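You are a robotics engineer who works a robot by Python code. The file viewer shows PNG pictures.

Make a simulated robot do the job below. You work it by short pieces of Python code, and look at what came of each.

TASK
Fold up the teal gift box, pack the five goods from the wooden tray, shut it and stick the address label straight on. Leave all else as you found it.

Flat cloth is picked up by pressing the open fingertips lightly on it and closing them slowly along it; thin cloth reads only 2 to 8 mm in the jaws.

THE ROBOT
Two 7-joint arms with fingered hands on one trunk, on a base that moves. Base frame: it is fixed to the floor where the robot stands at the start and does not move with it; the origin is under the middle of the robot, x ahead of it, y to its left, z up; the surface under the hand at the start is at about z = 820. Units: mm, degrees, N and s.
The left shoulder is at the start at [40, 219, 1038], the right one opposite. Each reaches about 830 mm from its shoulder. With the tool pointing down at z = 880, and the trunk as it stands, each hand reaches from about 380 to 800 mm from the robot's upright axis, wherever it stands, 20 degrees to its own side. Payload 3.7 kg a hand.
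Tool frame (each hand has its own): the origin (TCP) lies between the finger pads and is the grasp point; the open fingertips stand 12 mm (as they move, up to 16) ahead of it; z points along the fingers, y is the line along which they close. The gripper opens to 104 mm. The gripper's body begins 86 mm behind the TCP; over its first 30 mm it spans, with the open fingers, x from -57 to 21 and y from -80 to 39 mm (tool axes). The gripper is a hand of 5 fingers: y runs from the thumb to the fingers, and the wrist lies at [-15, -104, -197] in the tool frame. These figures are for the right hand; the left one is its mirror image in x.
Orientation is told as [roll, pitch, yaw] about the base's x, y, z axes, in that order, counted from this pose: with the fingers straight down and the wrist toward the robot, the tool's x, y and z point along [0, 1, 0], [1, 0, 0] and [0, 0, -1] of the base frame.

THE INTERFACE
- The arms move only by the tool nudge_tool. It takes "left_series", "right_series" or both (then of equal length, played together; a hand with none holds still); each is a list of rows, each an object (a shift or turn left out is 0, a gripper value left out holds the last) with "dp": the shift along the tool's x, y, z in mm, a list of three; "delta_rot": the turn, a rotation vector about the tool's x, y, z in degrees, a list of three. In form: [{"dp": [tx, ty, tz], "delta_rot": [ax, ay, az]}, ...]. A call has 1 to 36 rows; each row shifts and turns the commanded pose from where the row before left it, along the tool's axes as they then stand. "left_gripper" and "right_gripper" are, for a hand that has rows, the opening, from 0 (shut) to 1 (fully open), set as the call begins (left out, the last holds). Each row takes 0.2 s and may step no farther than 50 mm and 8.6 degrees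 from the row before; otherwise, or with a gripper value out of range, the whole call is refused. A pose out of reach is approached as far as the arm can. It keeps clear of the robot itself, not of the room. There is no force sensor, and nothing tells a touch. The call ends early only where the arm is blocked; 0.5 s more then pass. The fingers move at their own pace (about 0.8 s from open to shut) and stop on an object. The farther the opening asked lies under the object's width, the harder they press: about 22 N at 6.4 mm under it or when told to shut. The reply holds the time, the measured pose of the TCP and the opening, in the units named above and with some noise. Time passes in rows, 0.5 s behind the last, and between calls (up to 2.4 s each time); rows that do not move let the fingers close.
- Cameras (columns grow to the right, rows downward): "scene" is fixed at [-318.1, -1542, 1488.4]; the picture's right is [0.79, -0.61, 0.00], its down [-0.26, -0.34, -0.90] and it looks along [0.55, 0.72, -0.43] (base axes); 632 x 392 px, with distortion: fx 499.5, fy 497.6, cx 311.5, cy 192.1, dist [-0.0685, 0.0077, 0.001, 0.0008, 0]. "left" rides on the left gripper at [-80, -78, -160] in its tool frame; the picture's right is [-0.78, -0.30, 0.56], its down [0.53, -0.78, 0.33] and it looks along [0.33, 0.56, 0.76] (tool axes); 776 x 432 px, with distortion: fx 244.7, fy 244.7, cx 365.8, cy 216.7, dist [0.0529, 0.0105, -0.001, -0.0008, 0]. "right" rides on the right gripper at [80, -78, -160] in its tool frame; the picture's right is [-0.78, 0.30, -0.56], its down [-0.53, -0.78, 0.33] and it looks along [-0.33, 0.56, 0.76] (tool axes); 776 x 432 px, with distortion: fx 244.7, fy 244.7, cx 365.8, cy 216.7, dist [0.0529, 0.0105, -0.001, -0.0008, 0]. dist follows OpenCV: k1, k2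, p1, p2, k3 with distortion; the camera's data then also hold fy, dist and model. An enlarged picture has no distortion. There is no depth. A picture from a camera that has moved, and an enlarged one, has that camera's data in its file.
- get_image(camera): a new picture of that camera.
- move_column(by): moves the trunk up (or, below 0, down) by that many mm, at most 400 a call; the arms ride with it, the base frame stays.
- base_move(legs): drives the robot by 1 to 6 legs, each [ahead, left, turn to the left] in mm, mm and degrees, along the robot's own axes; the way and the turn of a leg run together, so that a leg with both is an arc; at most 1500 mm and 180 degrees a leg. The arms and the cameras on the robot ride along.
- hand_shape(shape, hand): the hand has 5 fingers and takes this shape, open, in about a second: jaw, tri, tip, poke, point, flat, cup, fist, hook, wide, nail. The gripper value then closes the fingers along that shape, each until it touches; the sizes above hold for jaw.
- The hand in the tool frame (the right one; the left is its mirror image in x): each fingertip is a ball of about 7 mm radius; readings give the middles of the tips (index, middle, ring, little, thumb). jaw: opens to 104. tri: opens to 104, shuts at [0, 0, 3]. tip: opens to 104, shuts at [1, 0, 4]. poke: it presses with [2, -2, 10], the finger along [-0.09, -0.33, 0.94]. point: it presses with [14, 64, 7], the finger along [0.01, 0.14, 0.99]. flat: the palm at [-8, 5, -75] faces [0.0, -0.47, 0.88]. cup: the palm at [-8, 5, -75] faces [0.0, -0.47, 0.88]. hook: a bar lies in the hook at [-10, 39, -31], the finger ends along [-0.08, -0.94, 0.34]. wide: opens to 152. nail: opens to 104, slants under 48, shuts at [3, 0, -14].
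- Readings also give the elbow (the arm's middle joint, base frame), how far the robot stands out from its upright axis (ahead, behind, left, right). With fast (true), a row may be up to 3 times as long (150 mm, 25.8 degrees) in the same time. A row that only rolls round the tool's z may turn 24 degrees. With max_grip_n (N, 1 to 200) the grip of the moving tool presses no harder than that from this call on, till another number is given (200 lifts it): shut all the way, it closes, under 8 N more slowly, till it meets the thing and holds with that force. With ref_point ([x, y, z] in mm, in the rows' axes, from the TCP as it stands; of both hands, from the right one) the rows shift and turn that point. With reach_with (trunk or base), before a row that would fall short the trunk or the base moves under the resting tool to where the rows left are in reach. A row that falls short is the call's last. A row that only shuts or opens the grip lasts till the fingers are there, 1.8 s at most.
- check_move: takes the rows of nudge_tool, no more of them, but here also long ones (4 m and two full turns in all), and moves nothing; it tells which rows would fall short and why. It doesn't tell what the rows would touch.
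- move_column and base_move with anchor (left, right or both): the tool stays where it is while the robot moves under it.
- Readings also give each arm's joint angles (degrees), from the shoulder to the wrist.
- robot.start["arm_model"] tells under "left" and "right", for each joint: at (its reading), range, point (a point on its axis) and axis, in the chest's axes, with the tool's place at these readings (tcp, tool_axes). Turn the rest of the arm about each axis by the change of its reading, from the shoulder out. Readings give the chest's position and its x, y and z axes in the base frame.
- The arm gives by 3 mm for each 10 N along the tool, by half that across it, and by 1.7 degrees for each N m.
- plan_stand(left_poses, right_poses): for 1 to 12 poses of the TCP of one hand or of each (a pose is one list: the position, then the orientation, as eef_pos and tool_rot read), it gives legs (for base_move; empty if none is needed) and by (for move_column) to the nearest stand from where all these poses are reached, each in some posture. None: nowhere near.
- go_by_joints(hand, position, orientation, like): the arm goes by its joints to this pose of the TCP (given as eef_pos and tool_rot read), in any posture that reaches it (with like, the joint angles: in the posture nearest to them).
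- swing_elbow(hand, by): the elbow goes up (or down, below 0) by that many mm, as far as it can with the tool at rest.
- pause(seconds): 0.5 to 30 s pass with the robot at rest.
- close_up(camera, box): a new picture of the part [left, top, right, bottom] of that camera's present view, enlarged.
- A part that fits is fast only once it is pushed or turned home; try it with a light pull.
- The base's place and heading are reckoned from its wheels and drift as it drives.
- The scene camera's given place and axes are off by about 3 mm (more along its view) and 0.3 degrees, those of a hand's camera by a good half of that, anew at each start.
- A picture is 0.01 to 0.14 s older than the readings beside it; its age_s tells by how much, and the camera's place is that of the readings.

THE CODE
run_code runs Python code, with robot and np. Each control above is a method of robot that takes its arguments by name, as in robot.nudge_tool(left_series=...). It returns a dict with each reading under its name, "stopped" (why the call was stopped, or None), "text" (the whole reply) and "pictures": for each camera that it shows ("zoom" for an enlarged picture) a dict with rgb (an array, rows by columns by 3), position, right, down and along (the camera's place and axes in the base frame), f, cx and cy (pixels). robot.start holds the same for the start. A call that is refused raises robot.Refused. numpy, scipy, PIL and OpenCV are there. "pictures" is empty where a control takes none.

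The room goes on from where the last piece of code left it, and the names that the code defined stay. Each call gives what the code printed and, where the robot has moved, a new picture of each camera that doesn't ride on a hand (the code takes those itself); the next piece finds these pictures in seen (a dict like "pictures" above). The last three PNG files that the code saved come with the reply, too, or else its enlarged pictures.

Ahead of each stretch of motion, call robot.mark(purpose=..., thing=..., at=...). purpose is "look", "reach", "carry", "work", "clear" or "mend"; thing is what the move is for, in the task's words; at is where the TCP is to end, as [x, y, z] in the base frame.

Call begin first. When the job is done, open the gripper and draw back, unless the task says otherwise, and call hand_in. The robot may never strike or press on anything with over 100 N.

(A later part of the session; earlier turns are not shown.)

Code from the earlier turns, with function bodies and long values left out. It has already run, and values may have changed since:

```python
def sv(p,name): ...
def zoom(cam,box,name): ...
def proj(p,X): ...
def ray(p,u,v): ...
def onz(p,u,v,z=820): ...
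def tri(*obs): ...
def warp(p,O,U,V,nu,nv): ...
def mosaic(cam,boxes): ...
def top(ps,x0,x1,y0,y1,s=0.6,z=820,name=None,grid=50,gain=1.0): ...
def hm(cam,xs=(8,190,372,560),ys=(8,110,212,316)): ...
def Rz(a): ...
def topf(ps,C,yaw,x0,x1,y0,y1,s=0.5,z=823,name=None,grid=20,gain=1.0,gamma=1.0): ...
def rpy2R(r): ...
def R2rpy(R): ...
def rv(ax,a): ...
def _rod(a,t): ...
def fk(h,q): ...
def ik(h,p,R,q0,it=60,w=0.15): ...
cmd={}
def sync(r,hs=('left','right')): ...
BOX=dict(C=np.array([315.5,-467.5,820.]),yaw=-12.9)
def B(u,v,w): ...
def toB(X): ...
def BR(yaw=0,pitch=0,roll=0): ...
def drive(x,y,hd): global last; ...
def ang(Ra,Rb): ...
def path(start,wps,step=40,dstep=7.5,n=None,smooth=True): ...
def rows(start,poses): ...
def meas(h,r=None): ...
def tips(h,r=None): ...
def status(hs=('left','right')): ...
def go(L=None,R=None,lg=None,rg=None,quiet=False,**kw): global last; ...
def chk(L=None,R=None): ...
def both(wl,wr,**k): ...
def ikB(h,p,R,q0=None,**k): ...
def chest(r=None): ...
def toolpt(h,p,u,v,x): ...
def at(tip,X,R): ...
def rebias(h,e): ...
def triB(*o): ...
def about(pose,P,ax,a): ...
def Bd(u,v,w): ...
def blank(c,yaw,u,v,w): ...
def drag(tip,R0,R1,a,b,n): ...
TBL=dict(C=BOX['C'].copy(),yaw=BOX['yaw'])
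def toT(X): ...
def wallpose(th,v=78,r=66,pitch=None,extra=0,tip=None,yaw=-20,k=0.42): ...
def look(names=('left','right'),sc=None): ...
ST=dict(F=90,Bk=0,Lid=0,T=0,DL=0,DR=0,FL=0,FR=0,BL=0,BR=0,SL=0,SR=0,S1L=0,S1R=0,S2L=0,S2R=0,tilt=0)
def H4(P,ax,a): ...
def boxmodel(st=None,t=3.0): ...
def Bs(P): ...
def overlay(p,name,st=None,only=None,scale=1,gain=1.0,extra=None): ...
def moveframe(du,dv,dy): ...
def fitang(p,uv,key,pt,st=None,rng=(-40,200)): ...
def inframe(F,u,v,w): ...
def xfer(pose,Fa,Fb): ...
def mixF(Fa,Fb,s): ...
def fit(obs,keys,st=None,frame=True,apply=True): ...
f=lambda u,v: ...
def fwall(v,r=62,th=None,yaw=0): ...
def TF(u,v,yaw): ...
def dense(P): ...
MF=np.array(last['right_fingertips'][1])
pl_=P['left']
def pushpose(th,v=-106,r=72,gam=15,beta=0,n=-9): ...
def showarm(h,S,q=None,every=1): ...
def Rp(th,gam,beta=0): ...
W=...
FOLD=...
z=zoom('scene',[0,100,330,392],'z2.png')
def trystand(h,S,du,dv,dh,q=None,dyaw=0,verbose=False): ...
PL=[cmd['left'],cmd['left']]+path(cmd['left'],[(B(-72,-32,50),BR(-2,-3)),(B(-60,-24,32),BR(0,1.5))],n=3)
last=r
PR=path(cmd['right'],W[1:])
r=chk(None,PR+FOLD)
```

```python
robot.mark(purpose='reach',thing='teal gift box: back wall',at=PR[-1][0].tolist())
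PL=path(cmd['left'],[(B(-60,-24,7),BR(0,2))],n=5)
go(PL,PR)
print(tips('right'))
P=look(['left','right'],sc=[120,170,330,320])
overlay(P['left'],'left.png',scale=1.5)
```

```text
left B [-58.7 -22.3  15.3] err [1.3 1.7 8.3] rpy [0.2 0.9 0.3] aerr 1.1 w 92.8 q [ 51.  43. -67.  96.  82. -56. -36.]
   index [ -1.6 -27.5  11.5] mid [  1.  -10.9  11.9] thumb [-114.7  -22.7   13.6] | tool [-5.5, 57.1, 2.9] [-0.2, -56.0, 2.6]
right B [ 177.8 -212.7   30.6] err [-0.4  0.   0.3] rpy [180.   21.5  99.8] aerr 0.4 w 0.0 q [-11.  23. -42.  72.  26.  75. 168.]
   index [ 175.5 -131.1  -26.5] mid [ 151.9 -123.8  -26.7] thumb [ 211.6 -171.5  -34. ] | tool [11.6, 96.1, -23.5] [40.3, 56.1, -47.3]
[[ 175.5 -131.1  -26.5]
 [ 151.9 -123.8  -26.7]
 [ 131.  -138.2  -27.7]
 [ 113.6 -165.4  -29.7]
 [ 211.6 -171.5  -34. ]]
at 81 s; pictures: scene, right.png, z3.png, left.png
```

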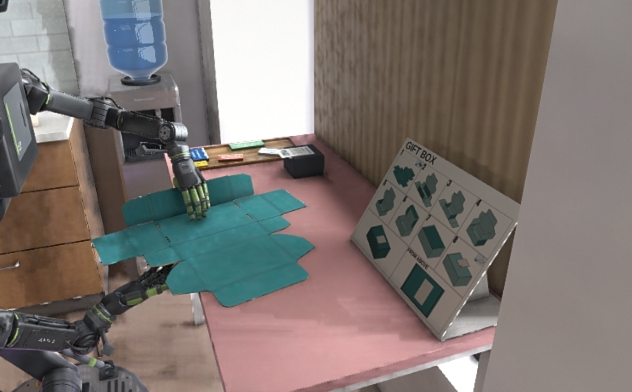

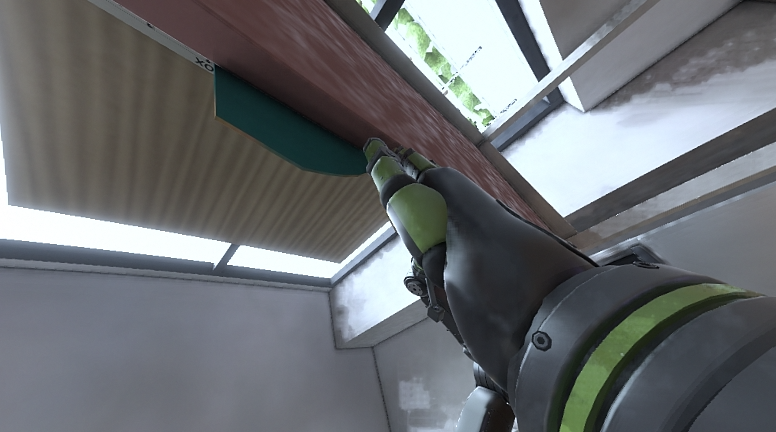

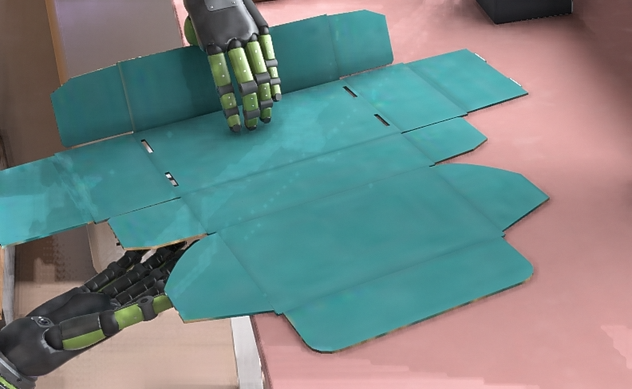

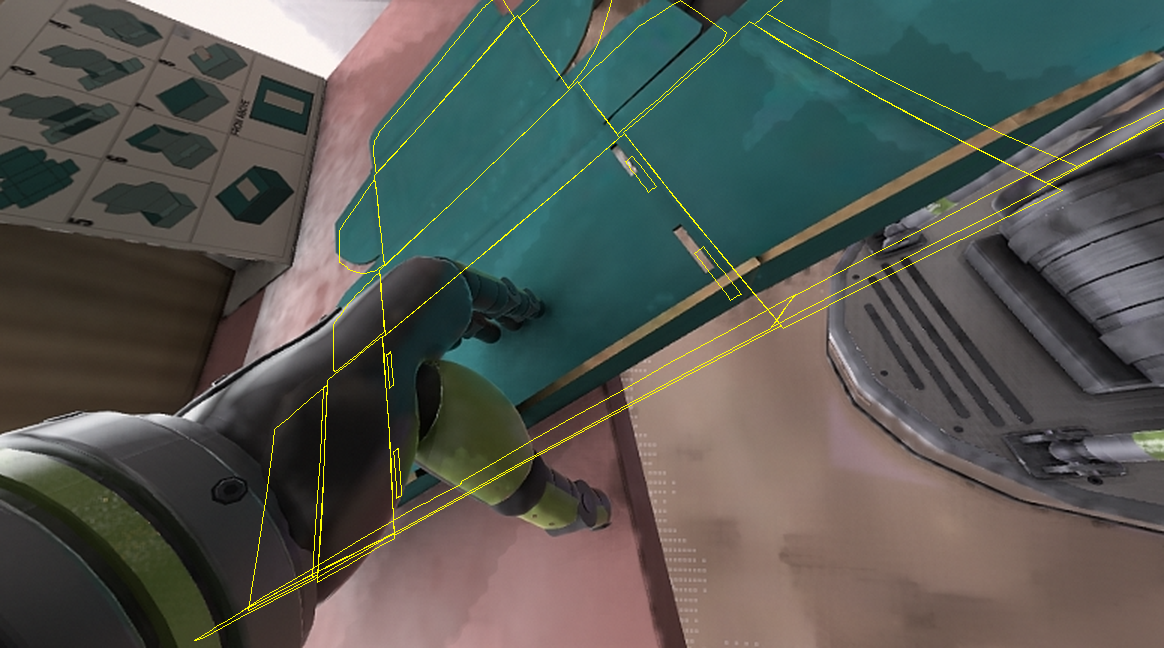

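```python
pl_=P['left']
_=fit([(pl_,f(624,160),'slotR1',None),(pl_,f(692,249),'slotR-1',None),(pl_,f(609,122),'base',1),(pl_,f(702,28),'BR',1),(pl_,f(757,268),'F',1)],['F'])
status(); print(toT(BOX['C']),BOX['yaw']-TBL['yaw'])
overlay(P['left'],'left.png',scale=1.5)
z=zoom('left',[270,160,420,300],'z1.png')
z=zoom('scene',[150,165,255,230],'z2.png')
```

```text
frame [18.9  2.   0.1] {'F': np.float64(69.5)} res mm [ 0.  -1.   0.  -0.5  0.6 -0.5  0.1  2.2 -0.   0. ]
left B [-77.7 -24.1  15.3] err [1.3 1.7 8.3] rpy [0.2 0.9 0.1] aerr 1.1 w 92.8 q [ 51.  43. -67.  96.  82. -56. -36.]
   index [-20.6 -29.5  11.5] mid [-17.9 -12.9  11.9] thumb [-133.7  -24.4   13.6] | tool [-5.5, 57.1, 2.9] [-0.2, -56.0, 2.6]
right B [ 158.4 -215.1   30.6] err [-0.4  0.   0.3] rpy [180.   21.5  99.6] aerr 0.4 w 0.0 q [-11.  23. -42.  72.  26.  75. 168.]
   index [ 156.3 -133.5  -26.5] mid [ 132.7 -126.1  -26.7] thumb [ 192.3 -174.   -34. ] | tool [11.6, 96.1, -23.5] [40.3, 56.1, -47.3]
[11.4 41.5  0. ] -77.92495284272417
at 83 s; pictures: left.png, z1.png, z2.png
```

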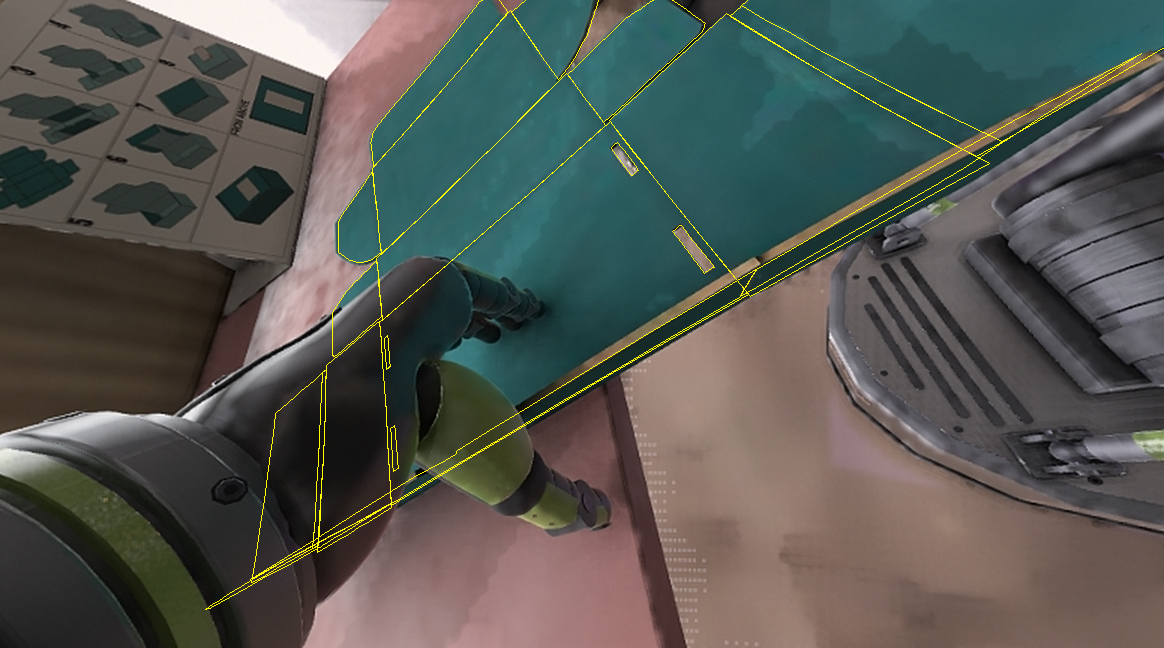

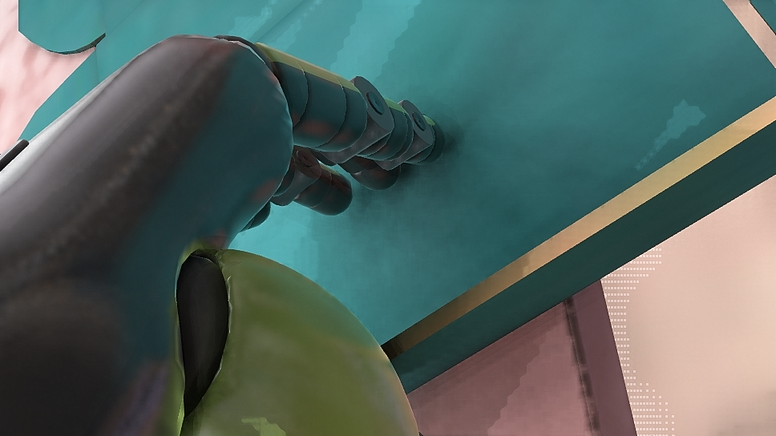

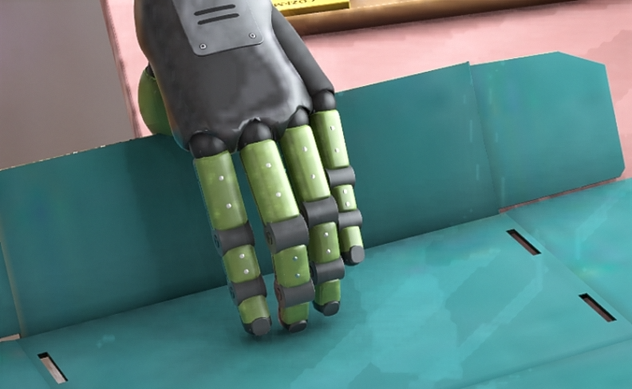

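```python
def fp(t):
    v=np.interp(t,[0,10,18,26,34,44],[-110,-109,-104,-96,-88,-80])
    return pushpose(t,v=v,r=np.interp(t,[0,30,90,140],[72,72,65,63]),beta=np.interp(t,[0,40,140],[10,10,0]),gam=np.interp(t,[0,40,140],[15,15,25]))
PR=[pushpose(0,v=-114,n=-20,beta=10)]+[fp(t) for t in (0,6,13,20,28,36,44,52,60,68)]
r=chk(None,PR)
if 'fall short' not in r['text']:
    robot.mark(purpose='work',thing='teal gift box: back wall',at=PR[-1][0].tolist())
    go(None,PR); status(['left'])
    P=look(['left'],sc=[120,130,330,320])
    overlay(P['left'],'left.png',dict(Bk=65),scale=1.5)
```

```text
every row is in reach
right fingertips at the last pose, as now bent (base frame): [[85.0, -497.0, 904.0], [94.0, -488.0, 883.0], [82.0, -480.0, 862.0], [56.0, -475.0, 843.0], [42.0, -514.0, 931.0]]
right B [  75.6 -171.8  101.2] err [ 2.7 -0.2 -0.6] rpy [108.7  13.5  73.8] aerr 0.7 w 0.0 q [-11.  42. -38. 110.  15.  22. 122.]
   index [124.4 -88.6  82.2] mid [117.4 -80.3  59.9] thumb [ 147.7 -129.5  110.6] | tool [10.8, 95.3, -21.4] [40.5, 56.8, -47.0]
left B [-76.9 -22.9  14.9] err [2.1 2.9 7.9] rpy [0.6 0.2 0.6] aerr 2.0 w 94.8 q [ 50.  44. -67.  96.  82. -55. -36.]
   index [-19.7 -27.8  11.7] mid [-17.9 -11.5  10.4] thumb [-133.   -24.4   13.8] | tool [-5.5, 57.1, 2.9] [-0.9, -56.1, 1.3]
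at 89 s; pictures: scene, z3.png, left.png
```

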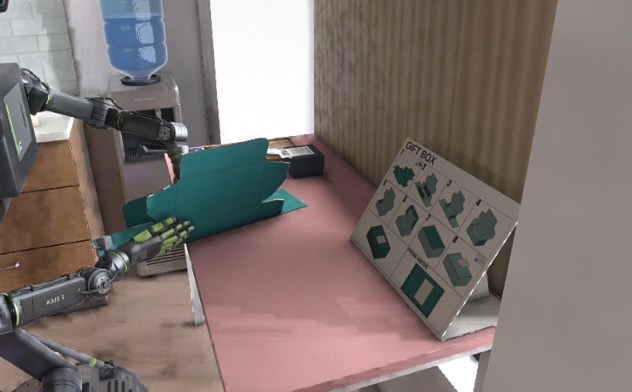

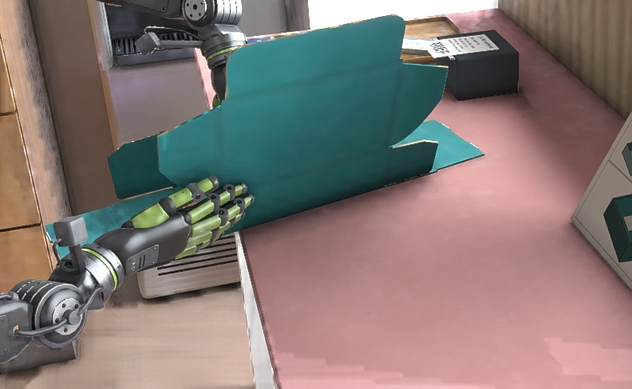

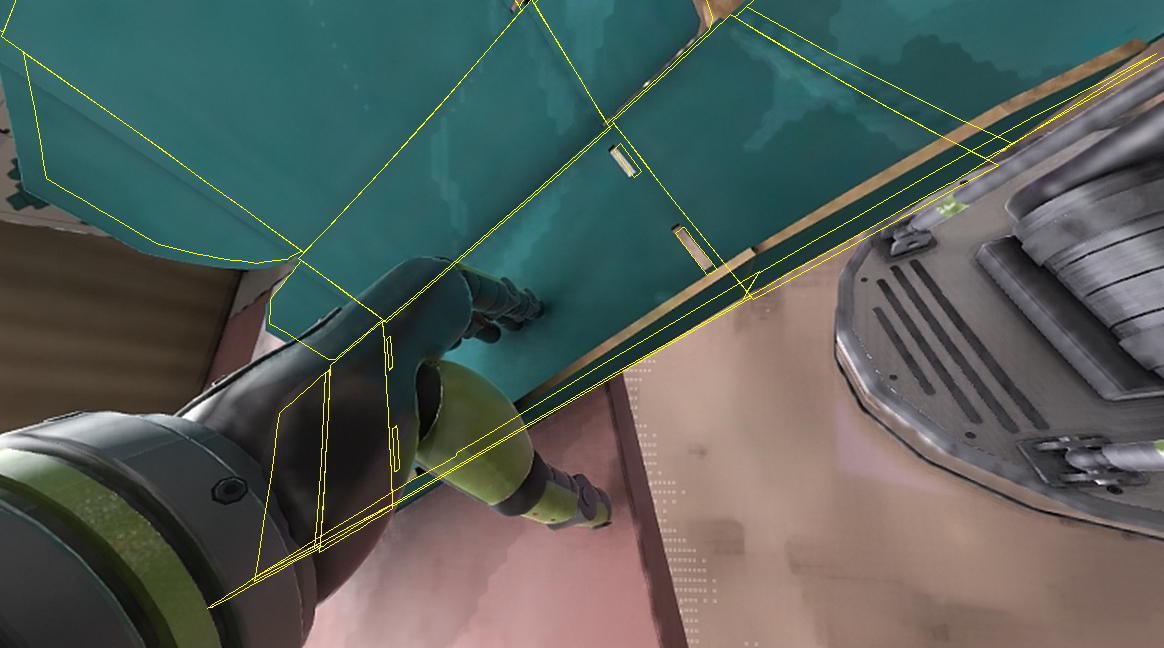

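```python
PR=[fp(t) for t in (76,84,92,100,108,116,124,130,135)]
r=chk(None,PR)
if 'fall short' not in r['text']:
    robot.mark(purpose='work',thing='teal gift box: back wall',at=PR[-1][0].tolist())
    go(None,PR); status(['left'])
    P=look(['left','right'],sc=[70,100,330,320])
    overlay(P['left'],'left.png',dict(Bk=132),scale=1.5);overlay(P['right'],'right.png',dict(Bk=132),scale=1.5)
```

```text
every row is in reach
right fingertips at the last pose, as now bent (base frame): [[90.0, -398.0, 890.0], [100.0, -414.0, 874.0], [89.0, -432.0, 860.0], [64.0, -450.0, 850.0], [49.0, -386.0, 923.0]]
right B [   4.  -178.6   32.6] err [1.  0.6 0.3] rpy [45.5 -9.2 80.4] aerr 0.9 w 96.0 q [  7.  42. -59. 128.  -7. -37.  92.]
   index [ 27.1 -91.8  72.2] mid [ 40.9 -80.9  54.7] thumb [  16.7 -133.1  103.4] | tool [11.8, 94.6, -23.3] [41.0, 57.7, -47.3]
left B [-76.3 -23.1  14.8] err [2.6 2.8 7.8] rpy [0.5 0.4 0.2] aerr 1.7 w 92.8 q [ 50.  44. -67.  96.  82. -55. -36.]
   index [-19.2 -28.3  11.5] mid [-17.3 -12.1  10.1] thumb [-131.6  -25.3   13.1] | tool [-5.5, 57.1, 2.9] [-2.0, -55.3, 2.1]
at 95 s; pictures: scene, z3.png, left.png, right.png
```

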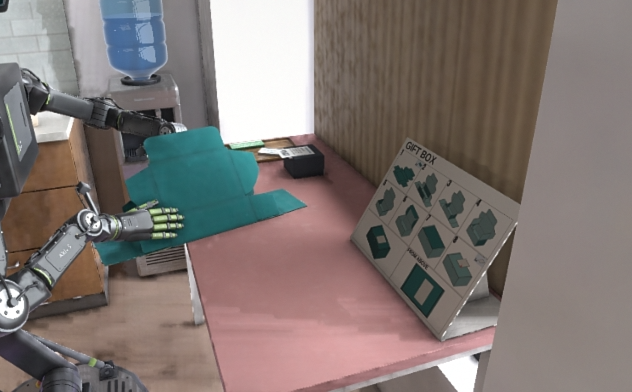

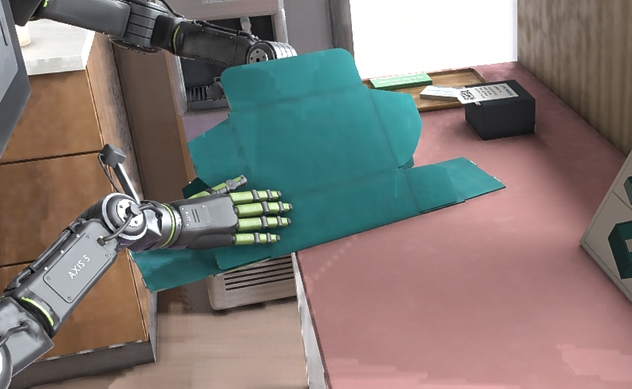

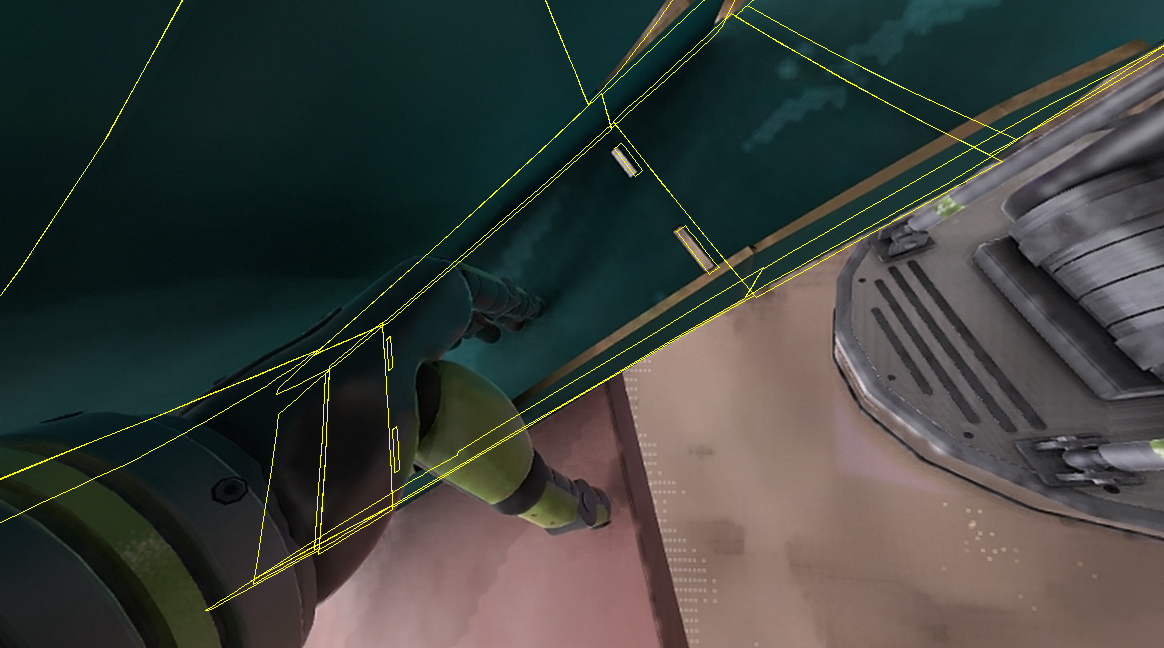

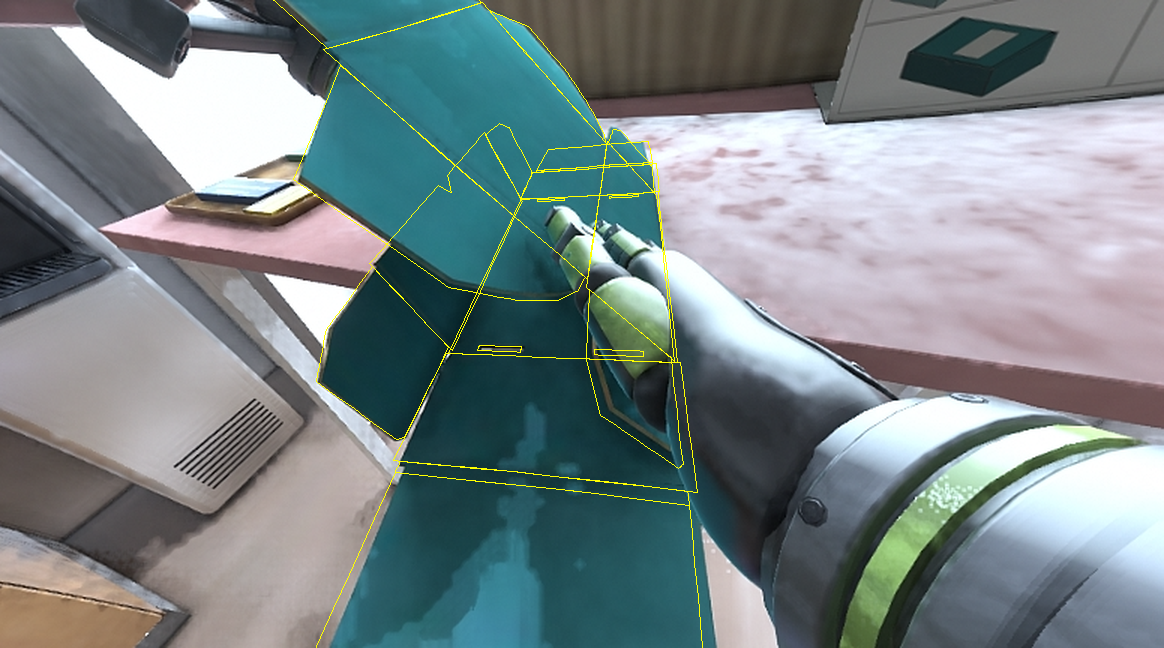

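```python
PR=[fp(t) for t in (140,144)]
go(None,PR); status(['left']); print(last['right_fingertips'])
P=look(['right'])
overlay(P['right'],'right.png',dict(Bk=140),scale=1.5)
```

```text
right B [   2.6 -178.4   22.6] err [2.1 1.2 2.5] rpy [ 36.7 -10.4  82. ] aerr 1.2 w 0.0 q [  9.  39. -62. 129.  -9. -47.  86.]
   index [ 22.4 -88.6  68.6] mid [ 38.2 -78.6  52.2] thumb [   4.3 -132.7   94.4] | tool [11.4, 98.5, -27.3] [41.0, 57.7, -47.3]
left B [-75.7 -24.8  14.5] err [3.3 1.  7.5] rpy [0.3 0.6 0.3] aerr 1.5 w 93.7 q [ 50.  44. -67.  96.  82. -56. -36.]
   index [-18.6 -30.   11. ] mid [-17.3 -13.8   9.8] thumb [-131.   -27.1   13. ] | tool [-5.5, 57.1, 2.9] [-2.0, -55.3, 2.1]
[[11.4, 98.5, -27.3], [-11.0, 107.4, -21.2], [-33.5, 97.0, -24.4], [-55.2, 75.6, -35.0], [41.0, 57.7, -47.3]]
at 98 s; pictures: scene, right.png
```

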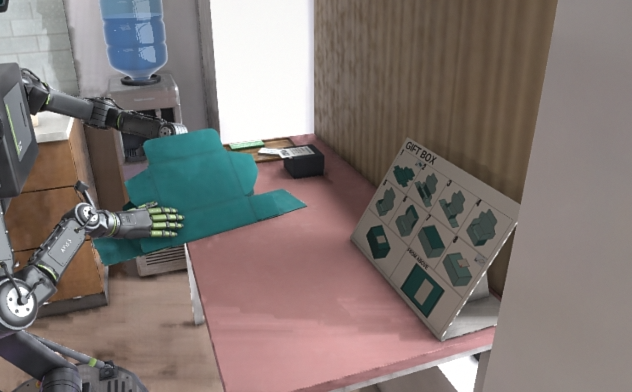

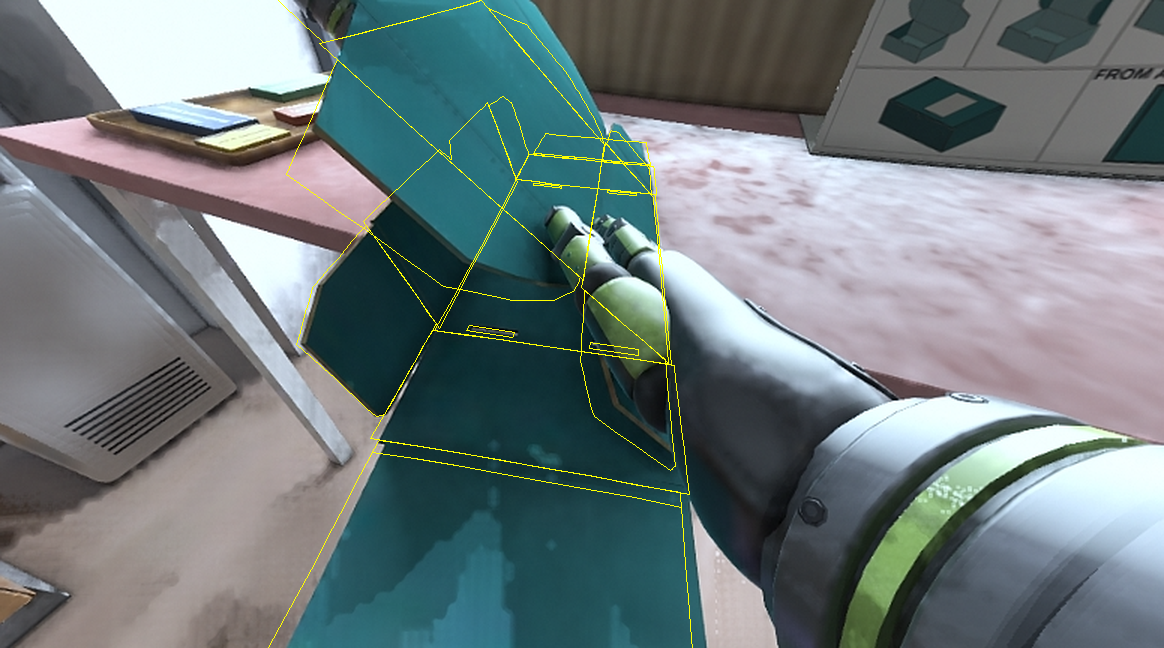

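```python
PR=[fp(t) for t in (148,148,140,132,124,116,108,100,92,84,76,68,60)]+[pushpose(56,v=-100,n=-20,r=70,beta=8,gam=17)]
robot.mark(purpose='work',thing='teal gift box: back wall',at=PR[-1][0].tolist())
go(None,PR); status(['left'])
P=look(['left','right'],sc=[70,100,330,320])
overlay(P['left'],'left.png',dict(Bk=70),scale=1.5);overlay(P['right'],'right.png',dict(Bk=70),scale=1.5)
```

```text
right B [ 103.8 -189.4   98.6] err [-0.1  1.2  0.1] rpy [120.8  17.1  77.1] aerr 0.4 w 0.0 q [-14.  42. -37. 105.  16.  35. 130.]
   index [ 150.  -106.4   68.5] mid [135.7 -98.2  49. ] thumb [ 175.9 -147.5   91.7] | tool [11.9, 96.0, -23.8] [39.9, 56.4, -47.2]
left B [-75.6 -24.6  14.8] err [3.4 1.2 7.8] rpy [0.4 0.2 0.2] aerr 1.9 w 94.5 q [ 50.  44. -67.  96.  82. -55. -36.]
   index [-18.5 -29.9  11.7] mid [-16.7 -13.6  10.5] thumb [-130.9  -26.8   12.9] | tool [-5.5, 57.1, 2.9] [-2.0, -55.3, 2.1]
at 103 s; pictures: scene, z3.png, left.png, right.png
```

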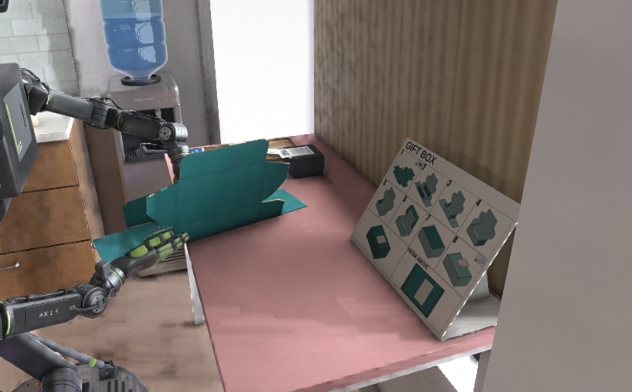

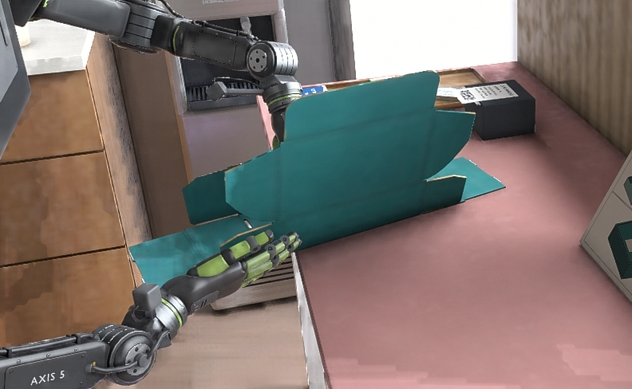

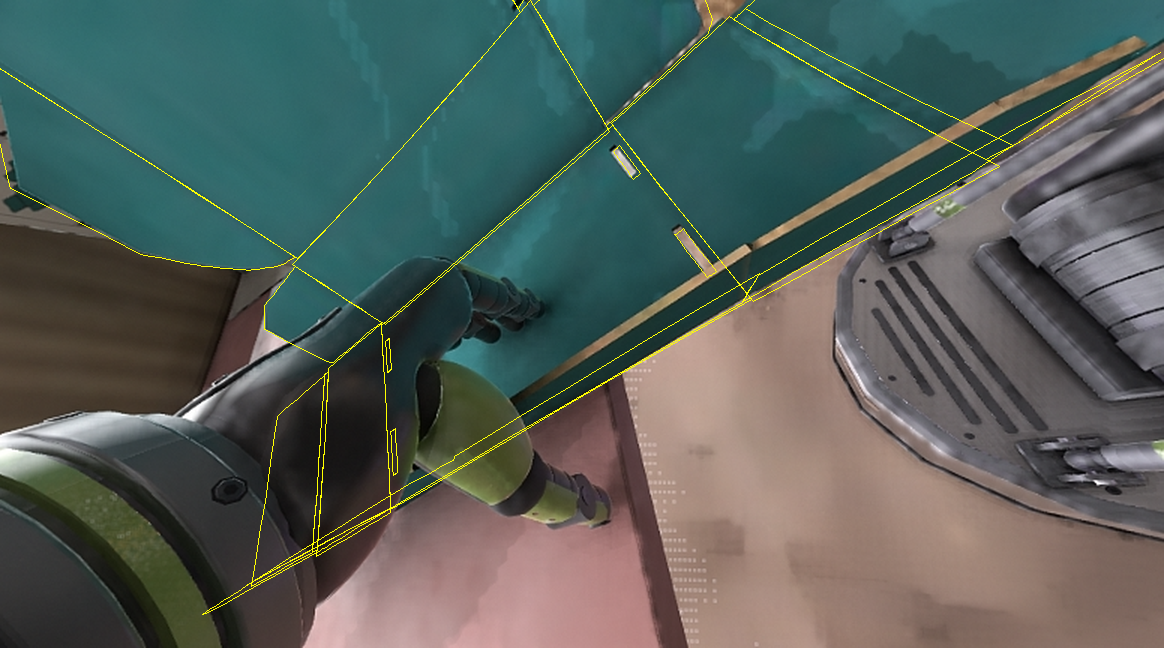

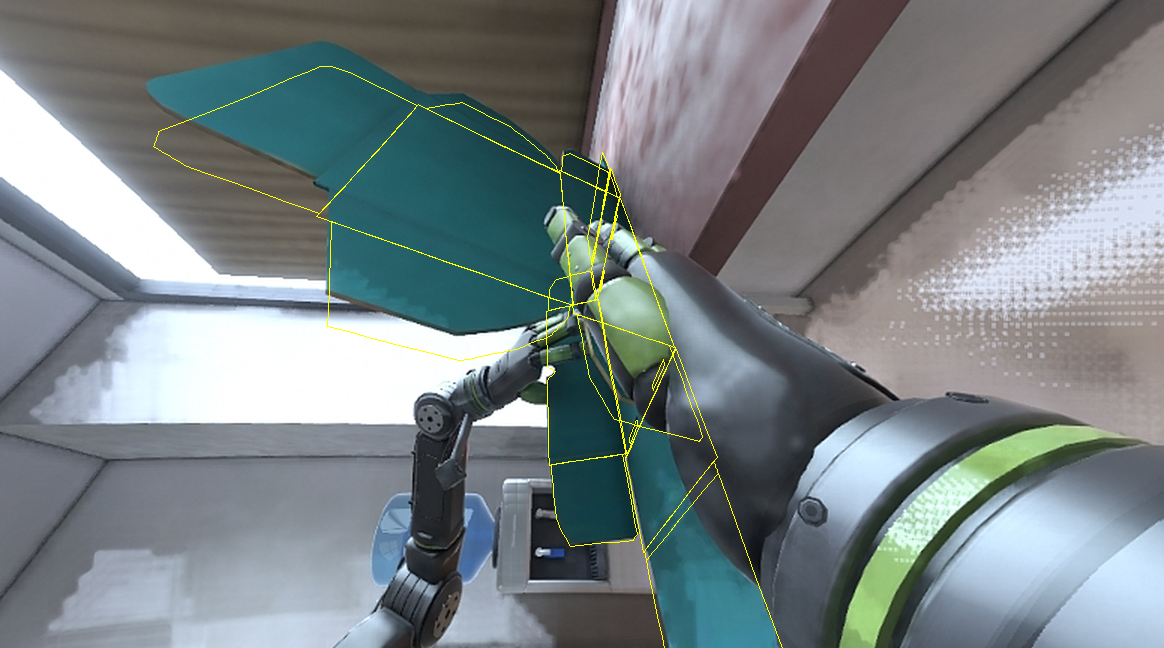

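```python
pr=P['right'];pl_=P['left']
_=fit([(pl_,f(626,162),'slotR1',None),(pl_,f(692,250),'slotR-1',None),(pl_,f(748,252),'F',1),(pr,f(317,179),'Lid',1),(pr,f(331,294),'DR',5),(pr,f(459,334),'DR',4),(pl_,f(296,260),'Bk',2),(pl_,f(526,3),'Bk',1),(pl_,f(20,192),'DL',5)],['F','Bk','Lid'],dict(Bk=66))
overlay(P['left'],'left.png',scale=1.5)
z=zoom('right',[340,170,480,310],'z1.png');overlay(z,'z1.png')
z=zoom('scene',[140,190,245,260],'z2.png')
```

```text
frame [1.5 0.5 1.4] {'F': np.float64(71.1), 'Bk': np.float64(64.9), 'Lid': np.float64(3.8)} res mm [-2.9 -1.5 -0.5 -2.2  0.7 -0.6  0.6  4.2 -0.9 -0.7  2.7  0.2 -1.5  2.9 -1.2  0.1  3.1 -1. ]
at 106 s; pictures: left.png, z1.png, z2.png
```

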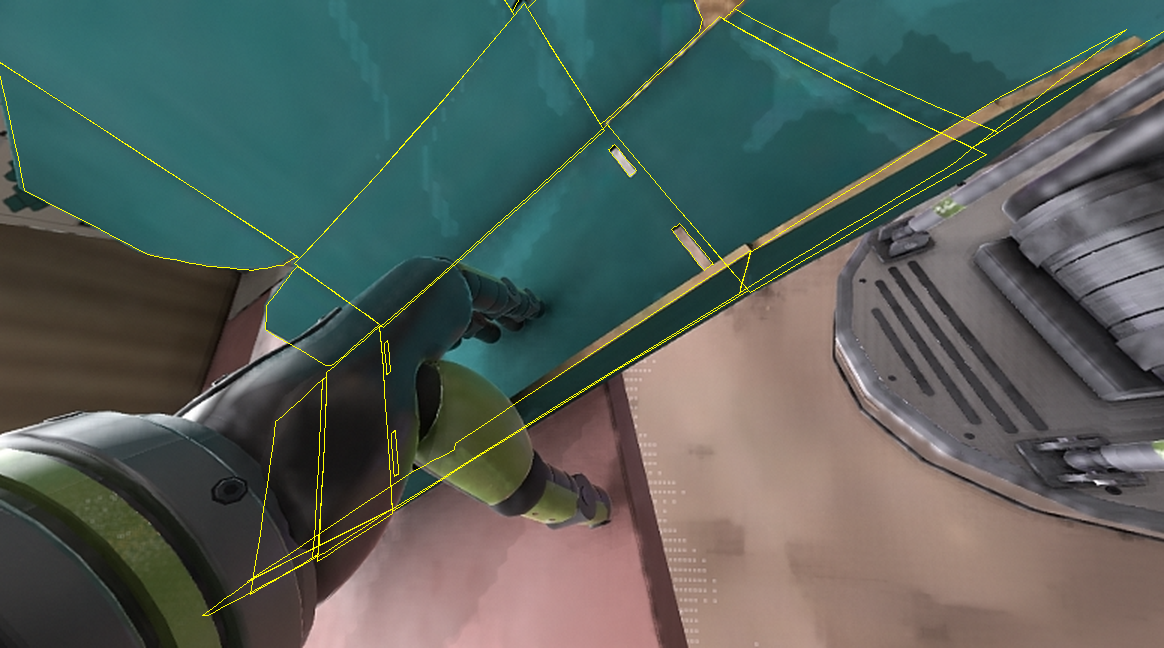

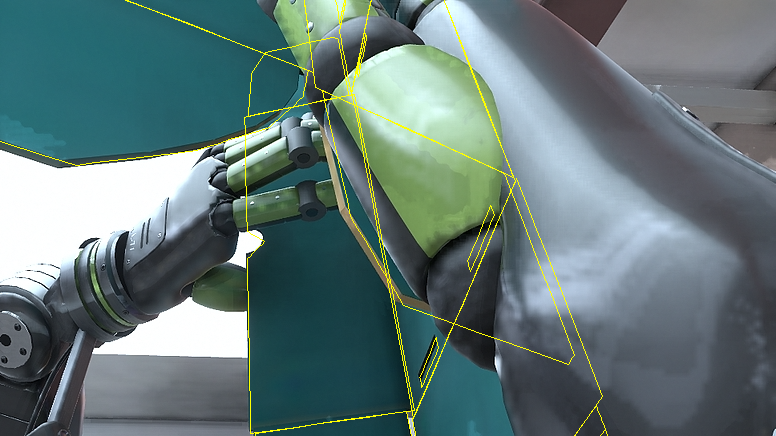

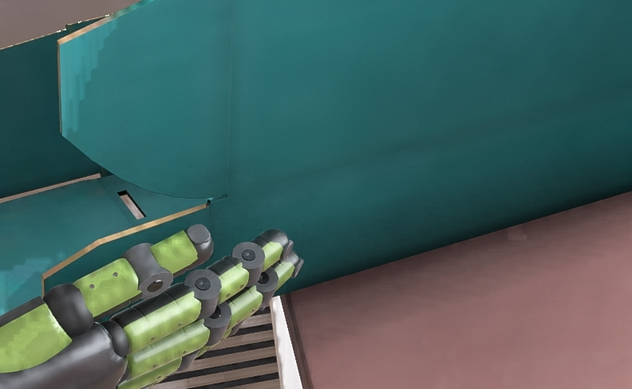

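```python
_=fit([(pl_,f(626,162),'slotR1',None),(pl_,f(692,250),'slotR-1',None),(pl_,f(609,125),'base',1),(pl_,f(296,260),'Bk',2)],[],dict(Bk=67))
ST.update(F=73,Bk=66,Lid=1)
def earpt(front,sg,th,phi,d=52,h=50,off=9.5):
    """centre of a finger ball on the outer face of an ear; sg=+1 left, -1 right"""
    a=-1 if front else 1; t=np.radians(th);p=np.radians(phi)
    er=np.array([a*np.cos(t),0,np.sin(t)]);ni=np.array([-a*np.sin(t),0,np.cos(t)]);eo=np.array([0,sg,0.])
    e=np.cos(p)*eo+np.sin(p)*ni; n=np.sin(p)*eo-np.cos(p)*ni
    return np.array([a*79,sg*122.5,1.5])+h*er+d*e+off*n
def thq(th0,phi,k=17): return th0+k*np.cos(np.radians(phi))*min(1,max(phi,0)/55)
def bladeR(lean,gam=0,beta=15): return pushpose(lean,gam=gam,beta=beta)[1]
EB=[at(MF,B(*earpt(0,-1,66,0,d=52,h=52,off=17)),bladeR(66,15))]
for ph in (8,25,45,65,85,105,122,138,152):
    EB.append(at(MF,B(*earpt(0,-1,thq(66,ph),ph,h=np.interp(ph,[0,60],[52,45]))),bladeR(np.interp(ph,[0,60,152],[68,80,72]),np.interp(ph,[0,90,152],[15,0,-8]))))
    print(ph,toB(EB[-1][0]+EB[-1][1]@MF))
PL=[(cmd['left'][0]+Bd(-3,0,17),cmd['left'][1]),(B(-84,2,25),BR(0,2)),(B(-81,28,23),BR(0,2)),(B(-80,28,14),BR(0,2)),(B(-80,28,9),BR(0,2))]
PR=path(cmd['right'],[EB[0]],n=5)
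r=chk(PL,PR+path(PR[-1],EB[1:],step=25))
print(toB(cmd['left'][0]))
```

```text
frame [ 0.3  0.2 -1.5] {} res mm [-0.8 -0.6 -0.2  0.5  1.3 -0.6 -1.2  0.1]
8 [  99.8 -175.3   48.2]
25 [  80.6 -173.6   52.3]
45 [  61.3 -166.    54.2]
65 [  50.7 -153.1   57. ]
85 [  49.1 -136.5   62.6]
105 [  54.1 -118.2   66.1]
122 [  62.3 -103.    66. ]
138 [ 72.3 -90.2  62.6]
152 [ 81.8 -81.   57.1]
every row is in reach
left fingertips at the last pose, as now bent (base frame): [[206.0, -364.0, 825.0], [223.0, -367.0, 824.0], [240.0, -369.0, 828.0], [255.0, -369.0, 847.0], [221.0, -253.0, 830.0]]
right fingertips at the last pose, as now bent (base frame): [[91.0, -462.0, 903.0], [96.0, -458.0, 878.0], [81.0, -449.0, 861.0], [54.0, -435.0, 849.0], [56.0, -460.0, 943.0]]
[-80.6 -26.7   7. ]
at 108 s; pictures: scene
```

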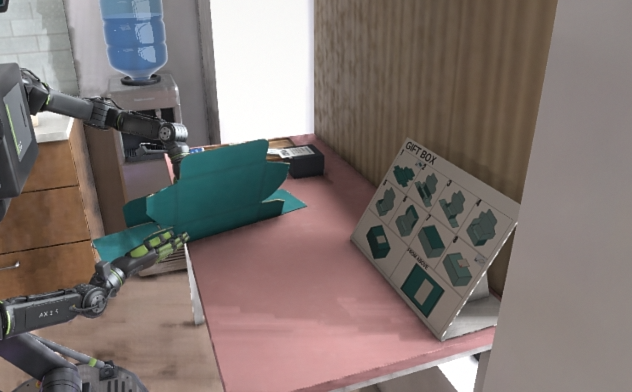

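```python
robot.mark(purpose='reach',thing='teal gift box: back ear',at=EB[0][0].tolist())
go(PL,PR)
robot.mark(purpose='work',thing='teal gift box: back ear',at=EB[-1][0].tolist())
go(None,path(cmd['right'],EB[1:],step=22))
P=look(['left','right'],sc=[100,130,330,300])
overlay(P['left'],'left.png',dict(Bk=52,BR=148),scale=1.5);overlay(P['right'],'right.png',dict(Bk=52,BR=148),scale=1.5)
```

```text
left B [-78.7  28.6  16. ] err [1.3 0.6 7. ] rpy [0.  1.1 0.3] aerr 0.9 w 97.7 q [ 54.  38. -65.  81.  87. -60. -46.]
   index [-21.6  23.4  12. ] mid [-19.8  39.7  10.7] thumb [-138.7   29.    15.9] | tool [-5.5, 57.1, 2.9] [0.6, -60.0, 1.3]
right B [  78.  -258.4   97.3] err [0.2 1.1 0.4] rpy [108.3  21.4  74.8] aerr 0.4 w 0.0 q [-31.  49. -31. 120.  17.  23. 119.]
   index [ 127.3 -177.7   65.8] mid [ 116.6 -172.5   43.2] thumb [ 149.4 -214.7   98.2] | tool [11.9, 96.0, -23.8] [39.9, 56.4, -47.2]
right B [   8.4 -136.4  109.8] err [ 1.7  1.2 -0.2] rpy [92.9 22.8 48.1] aerr 0.3 w 0.0 q [-28.   2. -25. 126.  -0. -21. 100.]
   index [ 88.4 -83.7  82.4] mid [ 84.5 -79.3  57.6] thumb [  89.4 -119.7  122.5] | tool [11.9, 96.0, -23.8] [39.9, 56.4, -47.2]
at 114 s; pictures: scene, z3.png, left.png, right.png
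```

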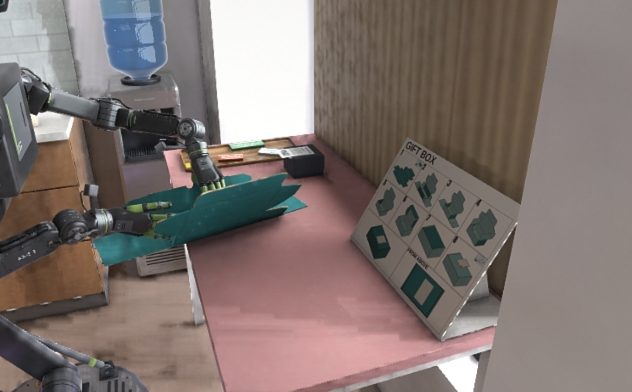

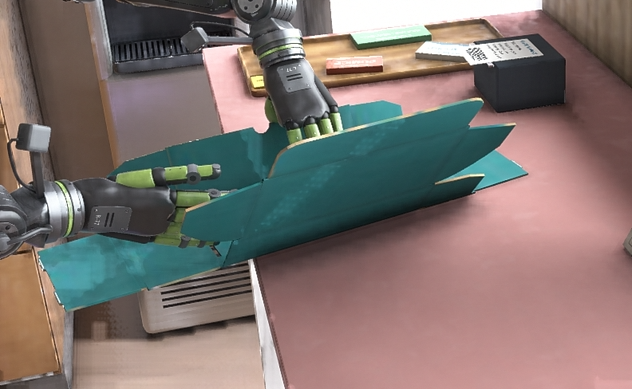

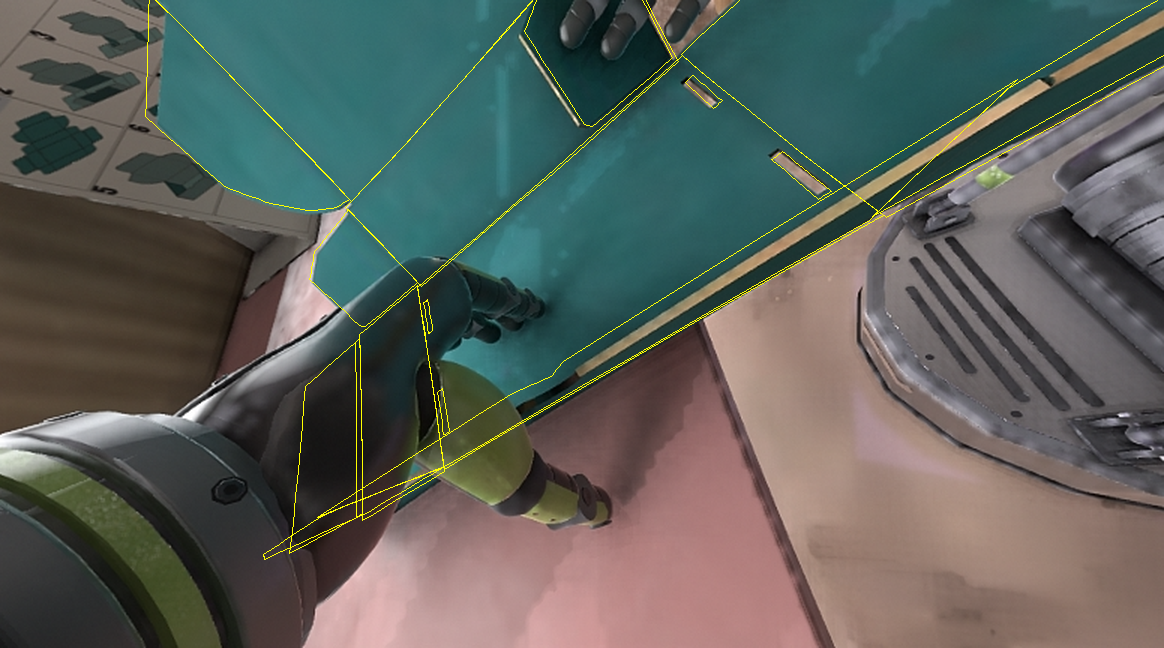

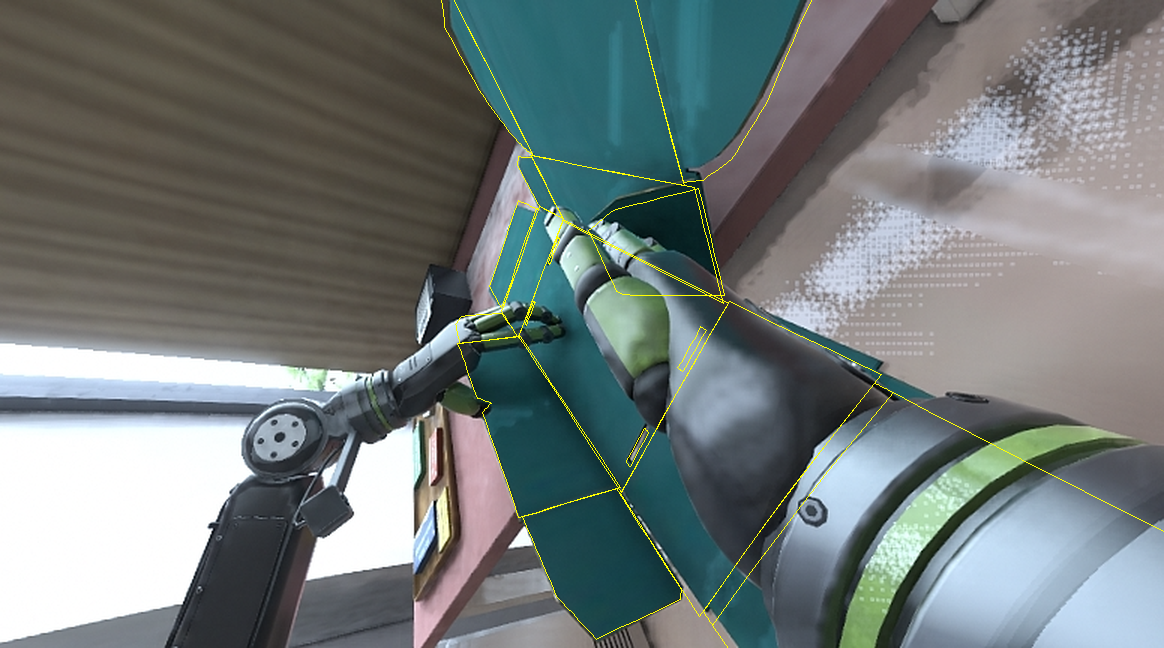

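```python
Rk=BR(158,0)
W=[EB[8],EB[7],at(MF,B(*earpt(0,-1,64,95,h=46,off=13)),EB[6][1]),at(MF,B(30,-160,75),EB[5][1]),(B(-45,-205,100),BR(125,10,35)),(B(-105,-190,112),Rk)]
PR=path(cmd['right'],W)
r=chk(None,PR)
print([tuple(toB(p+R@MF).round()) for p,R in PR])
_=showarm('right',PR,every=3)
```

```text
every row is in reach
right fingertips at the last pose, as now bent (base frame): [[37.0, -171.0, 957.0], [62.0, -172.0, 953.0], [78.0, -191.0, 957.0], [88.0, -219.0, 969.0], [-5.0, -193.0, 980.0]]
[(np.float64(60.0), np.float64(-108.0), np.float64(66.0)), (np.float64(44.0), np.float64(-143.0), np.float64(68.0)), (np.float64(29.0), np.float64(-158.0), np.float64(77.0)), (np.float64(24.0), np.float64(-150.0), np.float64(82.0)), (np.float64(17.0), np.float64(-143.0), np.float64(87.0)), (np.float64(10.0), np.float64(-136.0), np.float64(91.0)), (np.float64(2.0), np.float64(-129.0), np.float64(94.0)), (np.float64(-6.0), np.float64(-123.0), np.float64(96.0)), (np.float64(-16.0), np.float64(-118.0), np.float64(97.0)), (np.float64(-25.0), np.float64(-113.0), np.float64(98.0)), (np.float64(-36.0), np.float64(-110.0), np.float64(98.0)), (np.float64(-46.0), np.float64(-107.0), np.float64(97.0)), (np.float64(-57.0), np.float64(-105.0), np.float64(96.0)), (np.float64(-68.0), np.float64(-105.0), np.float64(94.0)), (np.float64(-78.0), np.float64(-105.0), np.float64(93.0)), (np.float64(-88.0), np.float64(-107.0), np.float64(90.0)), (np.float64(-99.0), np.float64(-108.0), np.float64(97.0)), (np.float64(-113.0), np.float64(-111.0), np.float64(103.0)), (np.float64(-128.0), np.float64(-115.0), np.float64(110.0)), (np.float64(-146.0), np.float64(-120.0), np.float64(116.0)), (np.float64(-164.0), np.float64(-126.0), np.float64(122.0)), (np.float64(-182.0), np.float64(-132.0), np.float64(127.0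)), (np.float64(-199.0), np.float64(-140.0), np.float64(131.0))]
0 [ -13. -171.  116.] [-32.   7. -29. 129.  -1. -19. 100.] 0.0 elbow [-602. -241.  110.] wrist [-339. -113.  132.]
3 [ -40. -229.  120.] [-32.  21. -36. 135.  -5. -19. 102.] 0.0 elbow [-599. -315.  126.] wrist [-372. -130.  145.]
6 [ -41. -225.  116.] [-10.  37. -45. 137.  11. -29.  95.] 0.0 elbow [-484. -397.  131.] wrist [-318. -159.  169.]
9 [ -42. -219.  109.] [ 17.  45. -59. 134.  34. -35.  81.] 0.0 elbow [-375. -431.  168.] wrist [-258. -163.  199.]
12 [ -43. -212.  103.] [ 40.  43. -70. 129.  56. -44.  62.] 0.0 elbow [-293. -421.  206.] wrist [-202. -143.  233.]
15 [ -45. -205.  100.] [ 54.  34. -75. 121.  70. -58.  45.] 0.0 elbow [-231. -383.  233.] wrist [-159. -101.  268.]
18 [ -61. -199.  103.] [ 59.  28. -78. 121.  65. -61.  34.] 0.0 elbow [-204. -353.  244.] wrist [-168.  -65.  287.]
21 [ -93. -192.  109.] [ 64.  19. -83. 121.  58. -65.  25.] 0.0 elbow [-176. -307.  259.] wrist [-190.  -18.  304.]
22 [-105. -190.  112.] [ 66.  16. -84. 120.  56. -65.  22.] 0.0 elbow [-168. -291.  265.] wrist [-199.   -2.  309.]
at 116 s; pictures: scene
```

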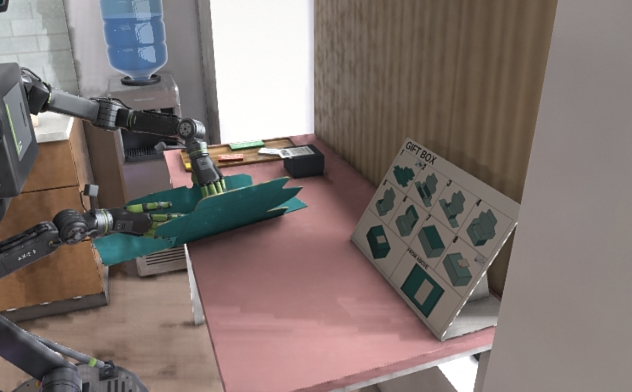

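```python
W=[EB[8],EB[7],at(MF,B(*earpt(0,-1,64,95,h=46,off=13)),EB[6][1]),at(MF,B(28,-165,82),EB[5][1]),(B(-40,-215,125),BR(115,12,42)),(B(-60,-205,115),BR(145,0))]
PR=path(cmd['right'],W)
r=chk(None,PR)
if 'fall short' not in r['text']:
    robot.mark(purpose='reach',thing='teal gift box: front ear',at=PR[-1][0].tolist())
    go(None,PR)
    r=robot.hand_shape(shape='poke',hand='right'); last=r
    print(r['right_fingertips']); status()
    P=look(['left','right'],sc=[100,130,330,300])
    overlay(P['left'],'left.png',dict(BR=83),scale=1.5);overlay(P['right'],'right.png',dict(BR=83),scale=1.5)
```

```text
every row is in reach
right fingertips at the last pose, as now bent (base frame): [[38.0, -224.0, 960.0], [62.0, -231.0, 960.0], [73.0, -253.0, 960.0], [76.0, -283.0, 972.0], [-9.0, -236.0, 983.0]]
right B [ -59.9 -203.3  115.7] err [0.1 1.7 0.7] rpy [ -0.3  -0.3 144.7] aerr 0.5 w 0.0 q [ 80.  23. -98. 131.  47. -61.  50.]
   index [-145.1 -157.7  139.9] mid [-140.2 -133.   135.4] thumb [-128.9 -203.6  163. ] | tool [11.9, 96.0, -23.8] [39.9, 56.4, -47.2]
[[1.1, 8.1, 4.7], [-8.8, -2.9, -44.8], [-24.9, -8.0, -49.7], [-36.6, -8.2, -54.2], [11.3, 2.2, -38.4]]
left B [-78.6  29.   14.2] err [1.4 1.  5.2] rpy [0.2 0.5 0.2] aerr 1.5 w 92.4 q [ 53.  38. -65.  82.  88. -59. -46.]
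   index [-21.5  23.6  10.8] mid [-17.9  39.8  10.5] thumb [-134.    27.9   12.4] | tool [-5.5, 57.1, 2.9] [-0.9, -55.4, 2.3]
right B [ -59.9 -203.4  115.7] err [0.1 1.6 0.7] rpy [ -0.2  -0.3 144.7] aerr 0.5 w 0.0 q [ 80.  23. -98. 131.  47. -61.  50.]
   index [ -67.1 -199.6  111. ] mid [ -52.3 -198.2  160.5] thumb [ -68.1 -211.6  154.1] | tool [1.1, 8.1, 4.7] [11.3, 2.2, -38.4]
at 126 s; pictures: scene, z3.png, left.png, right.png
```

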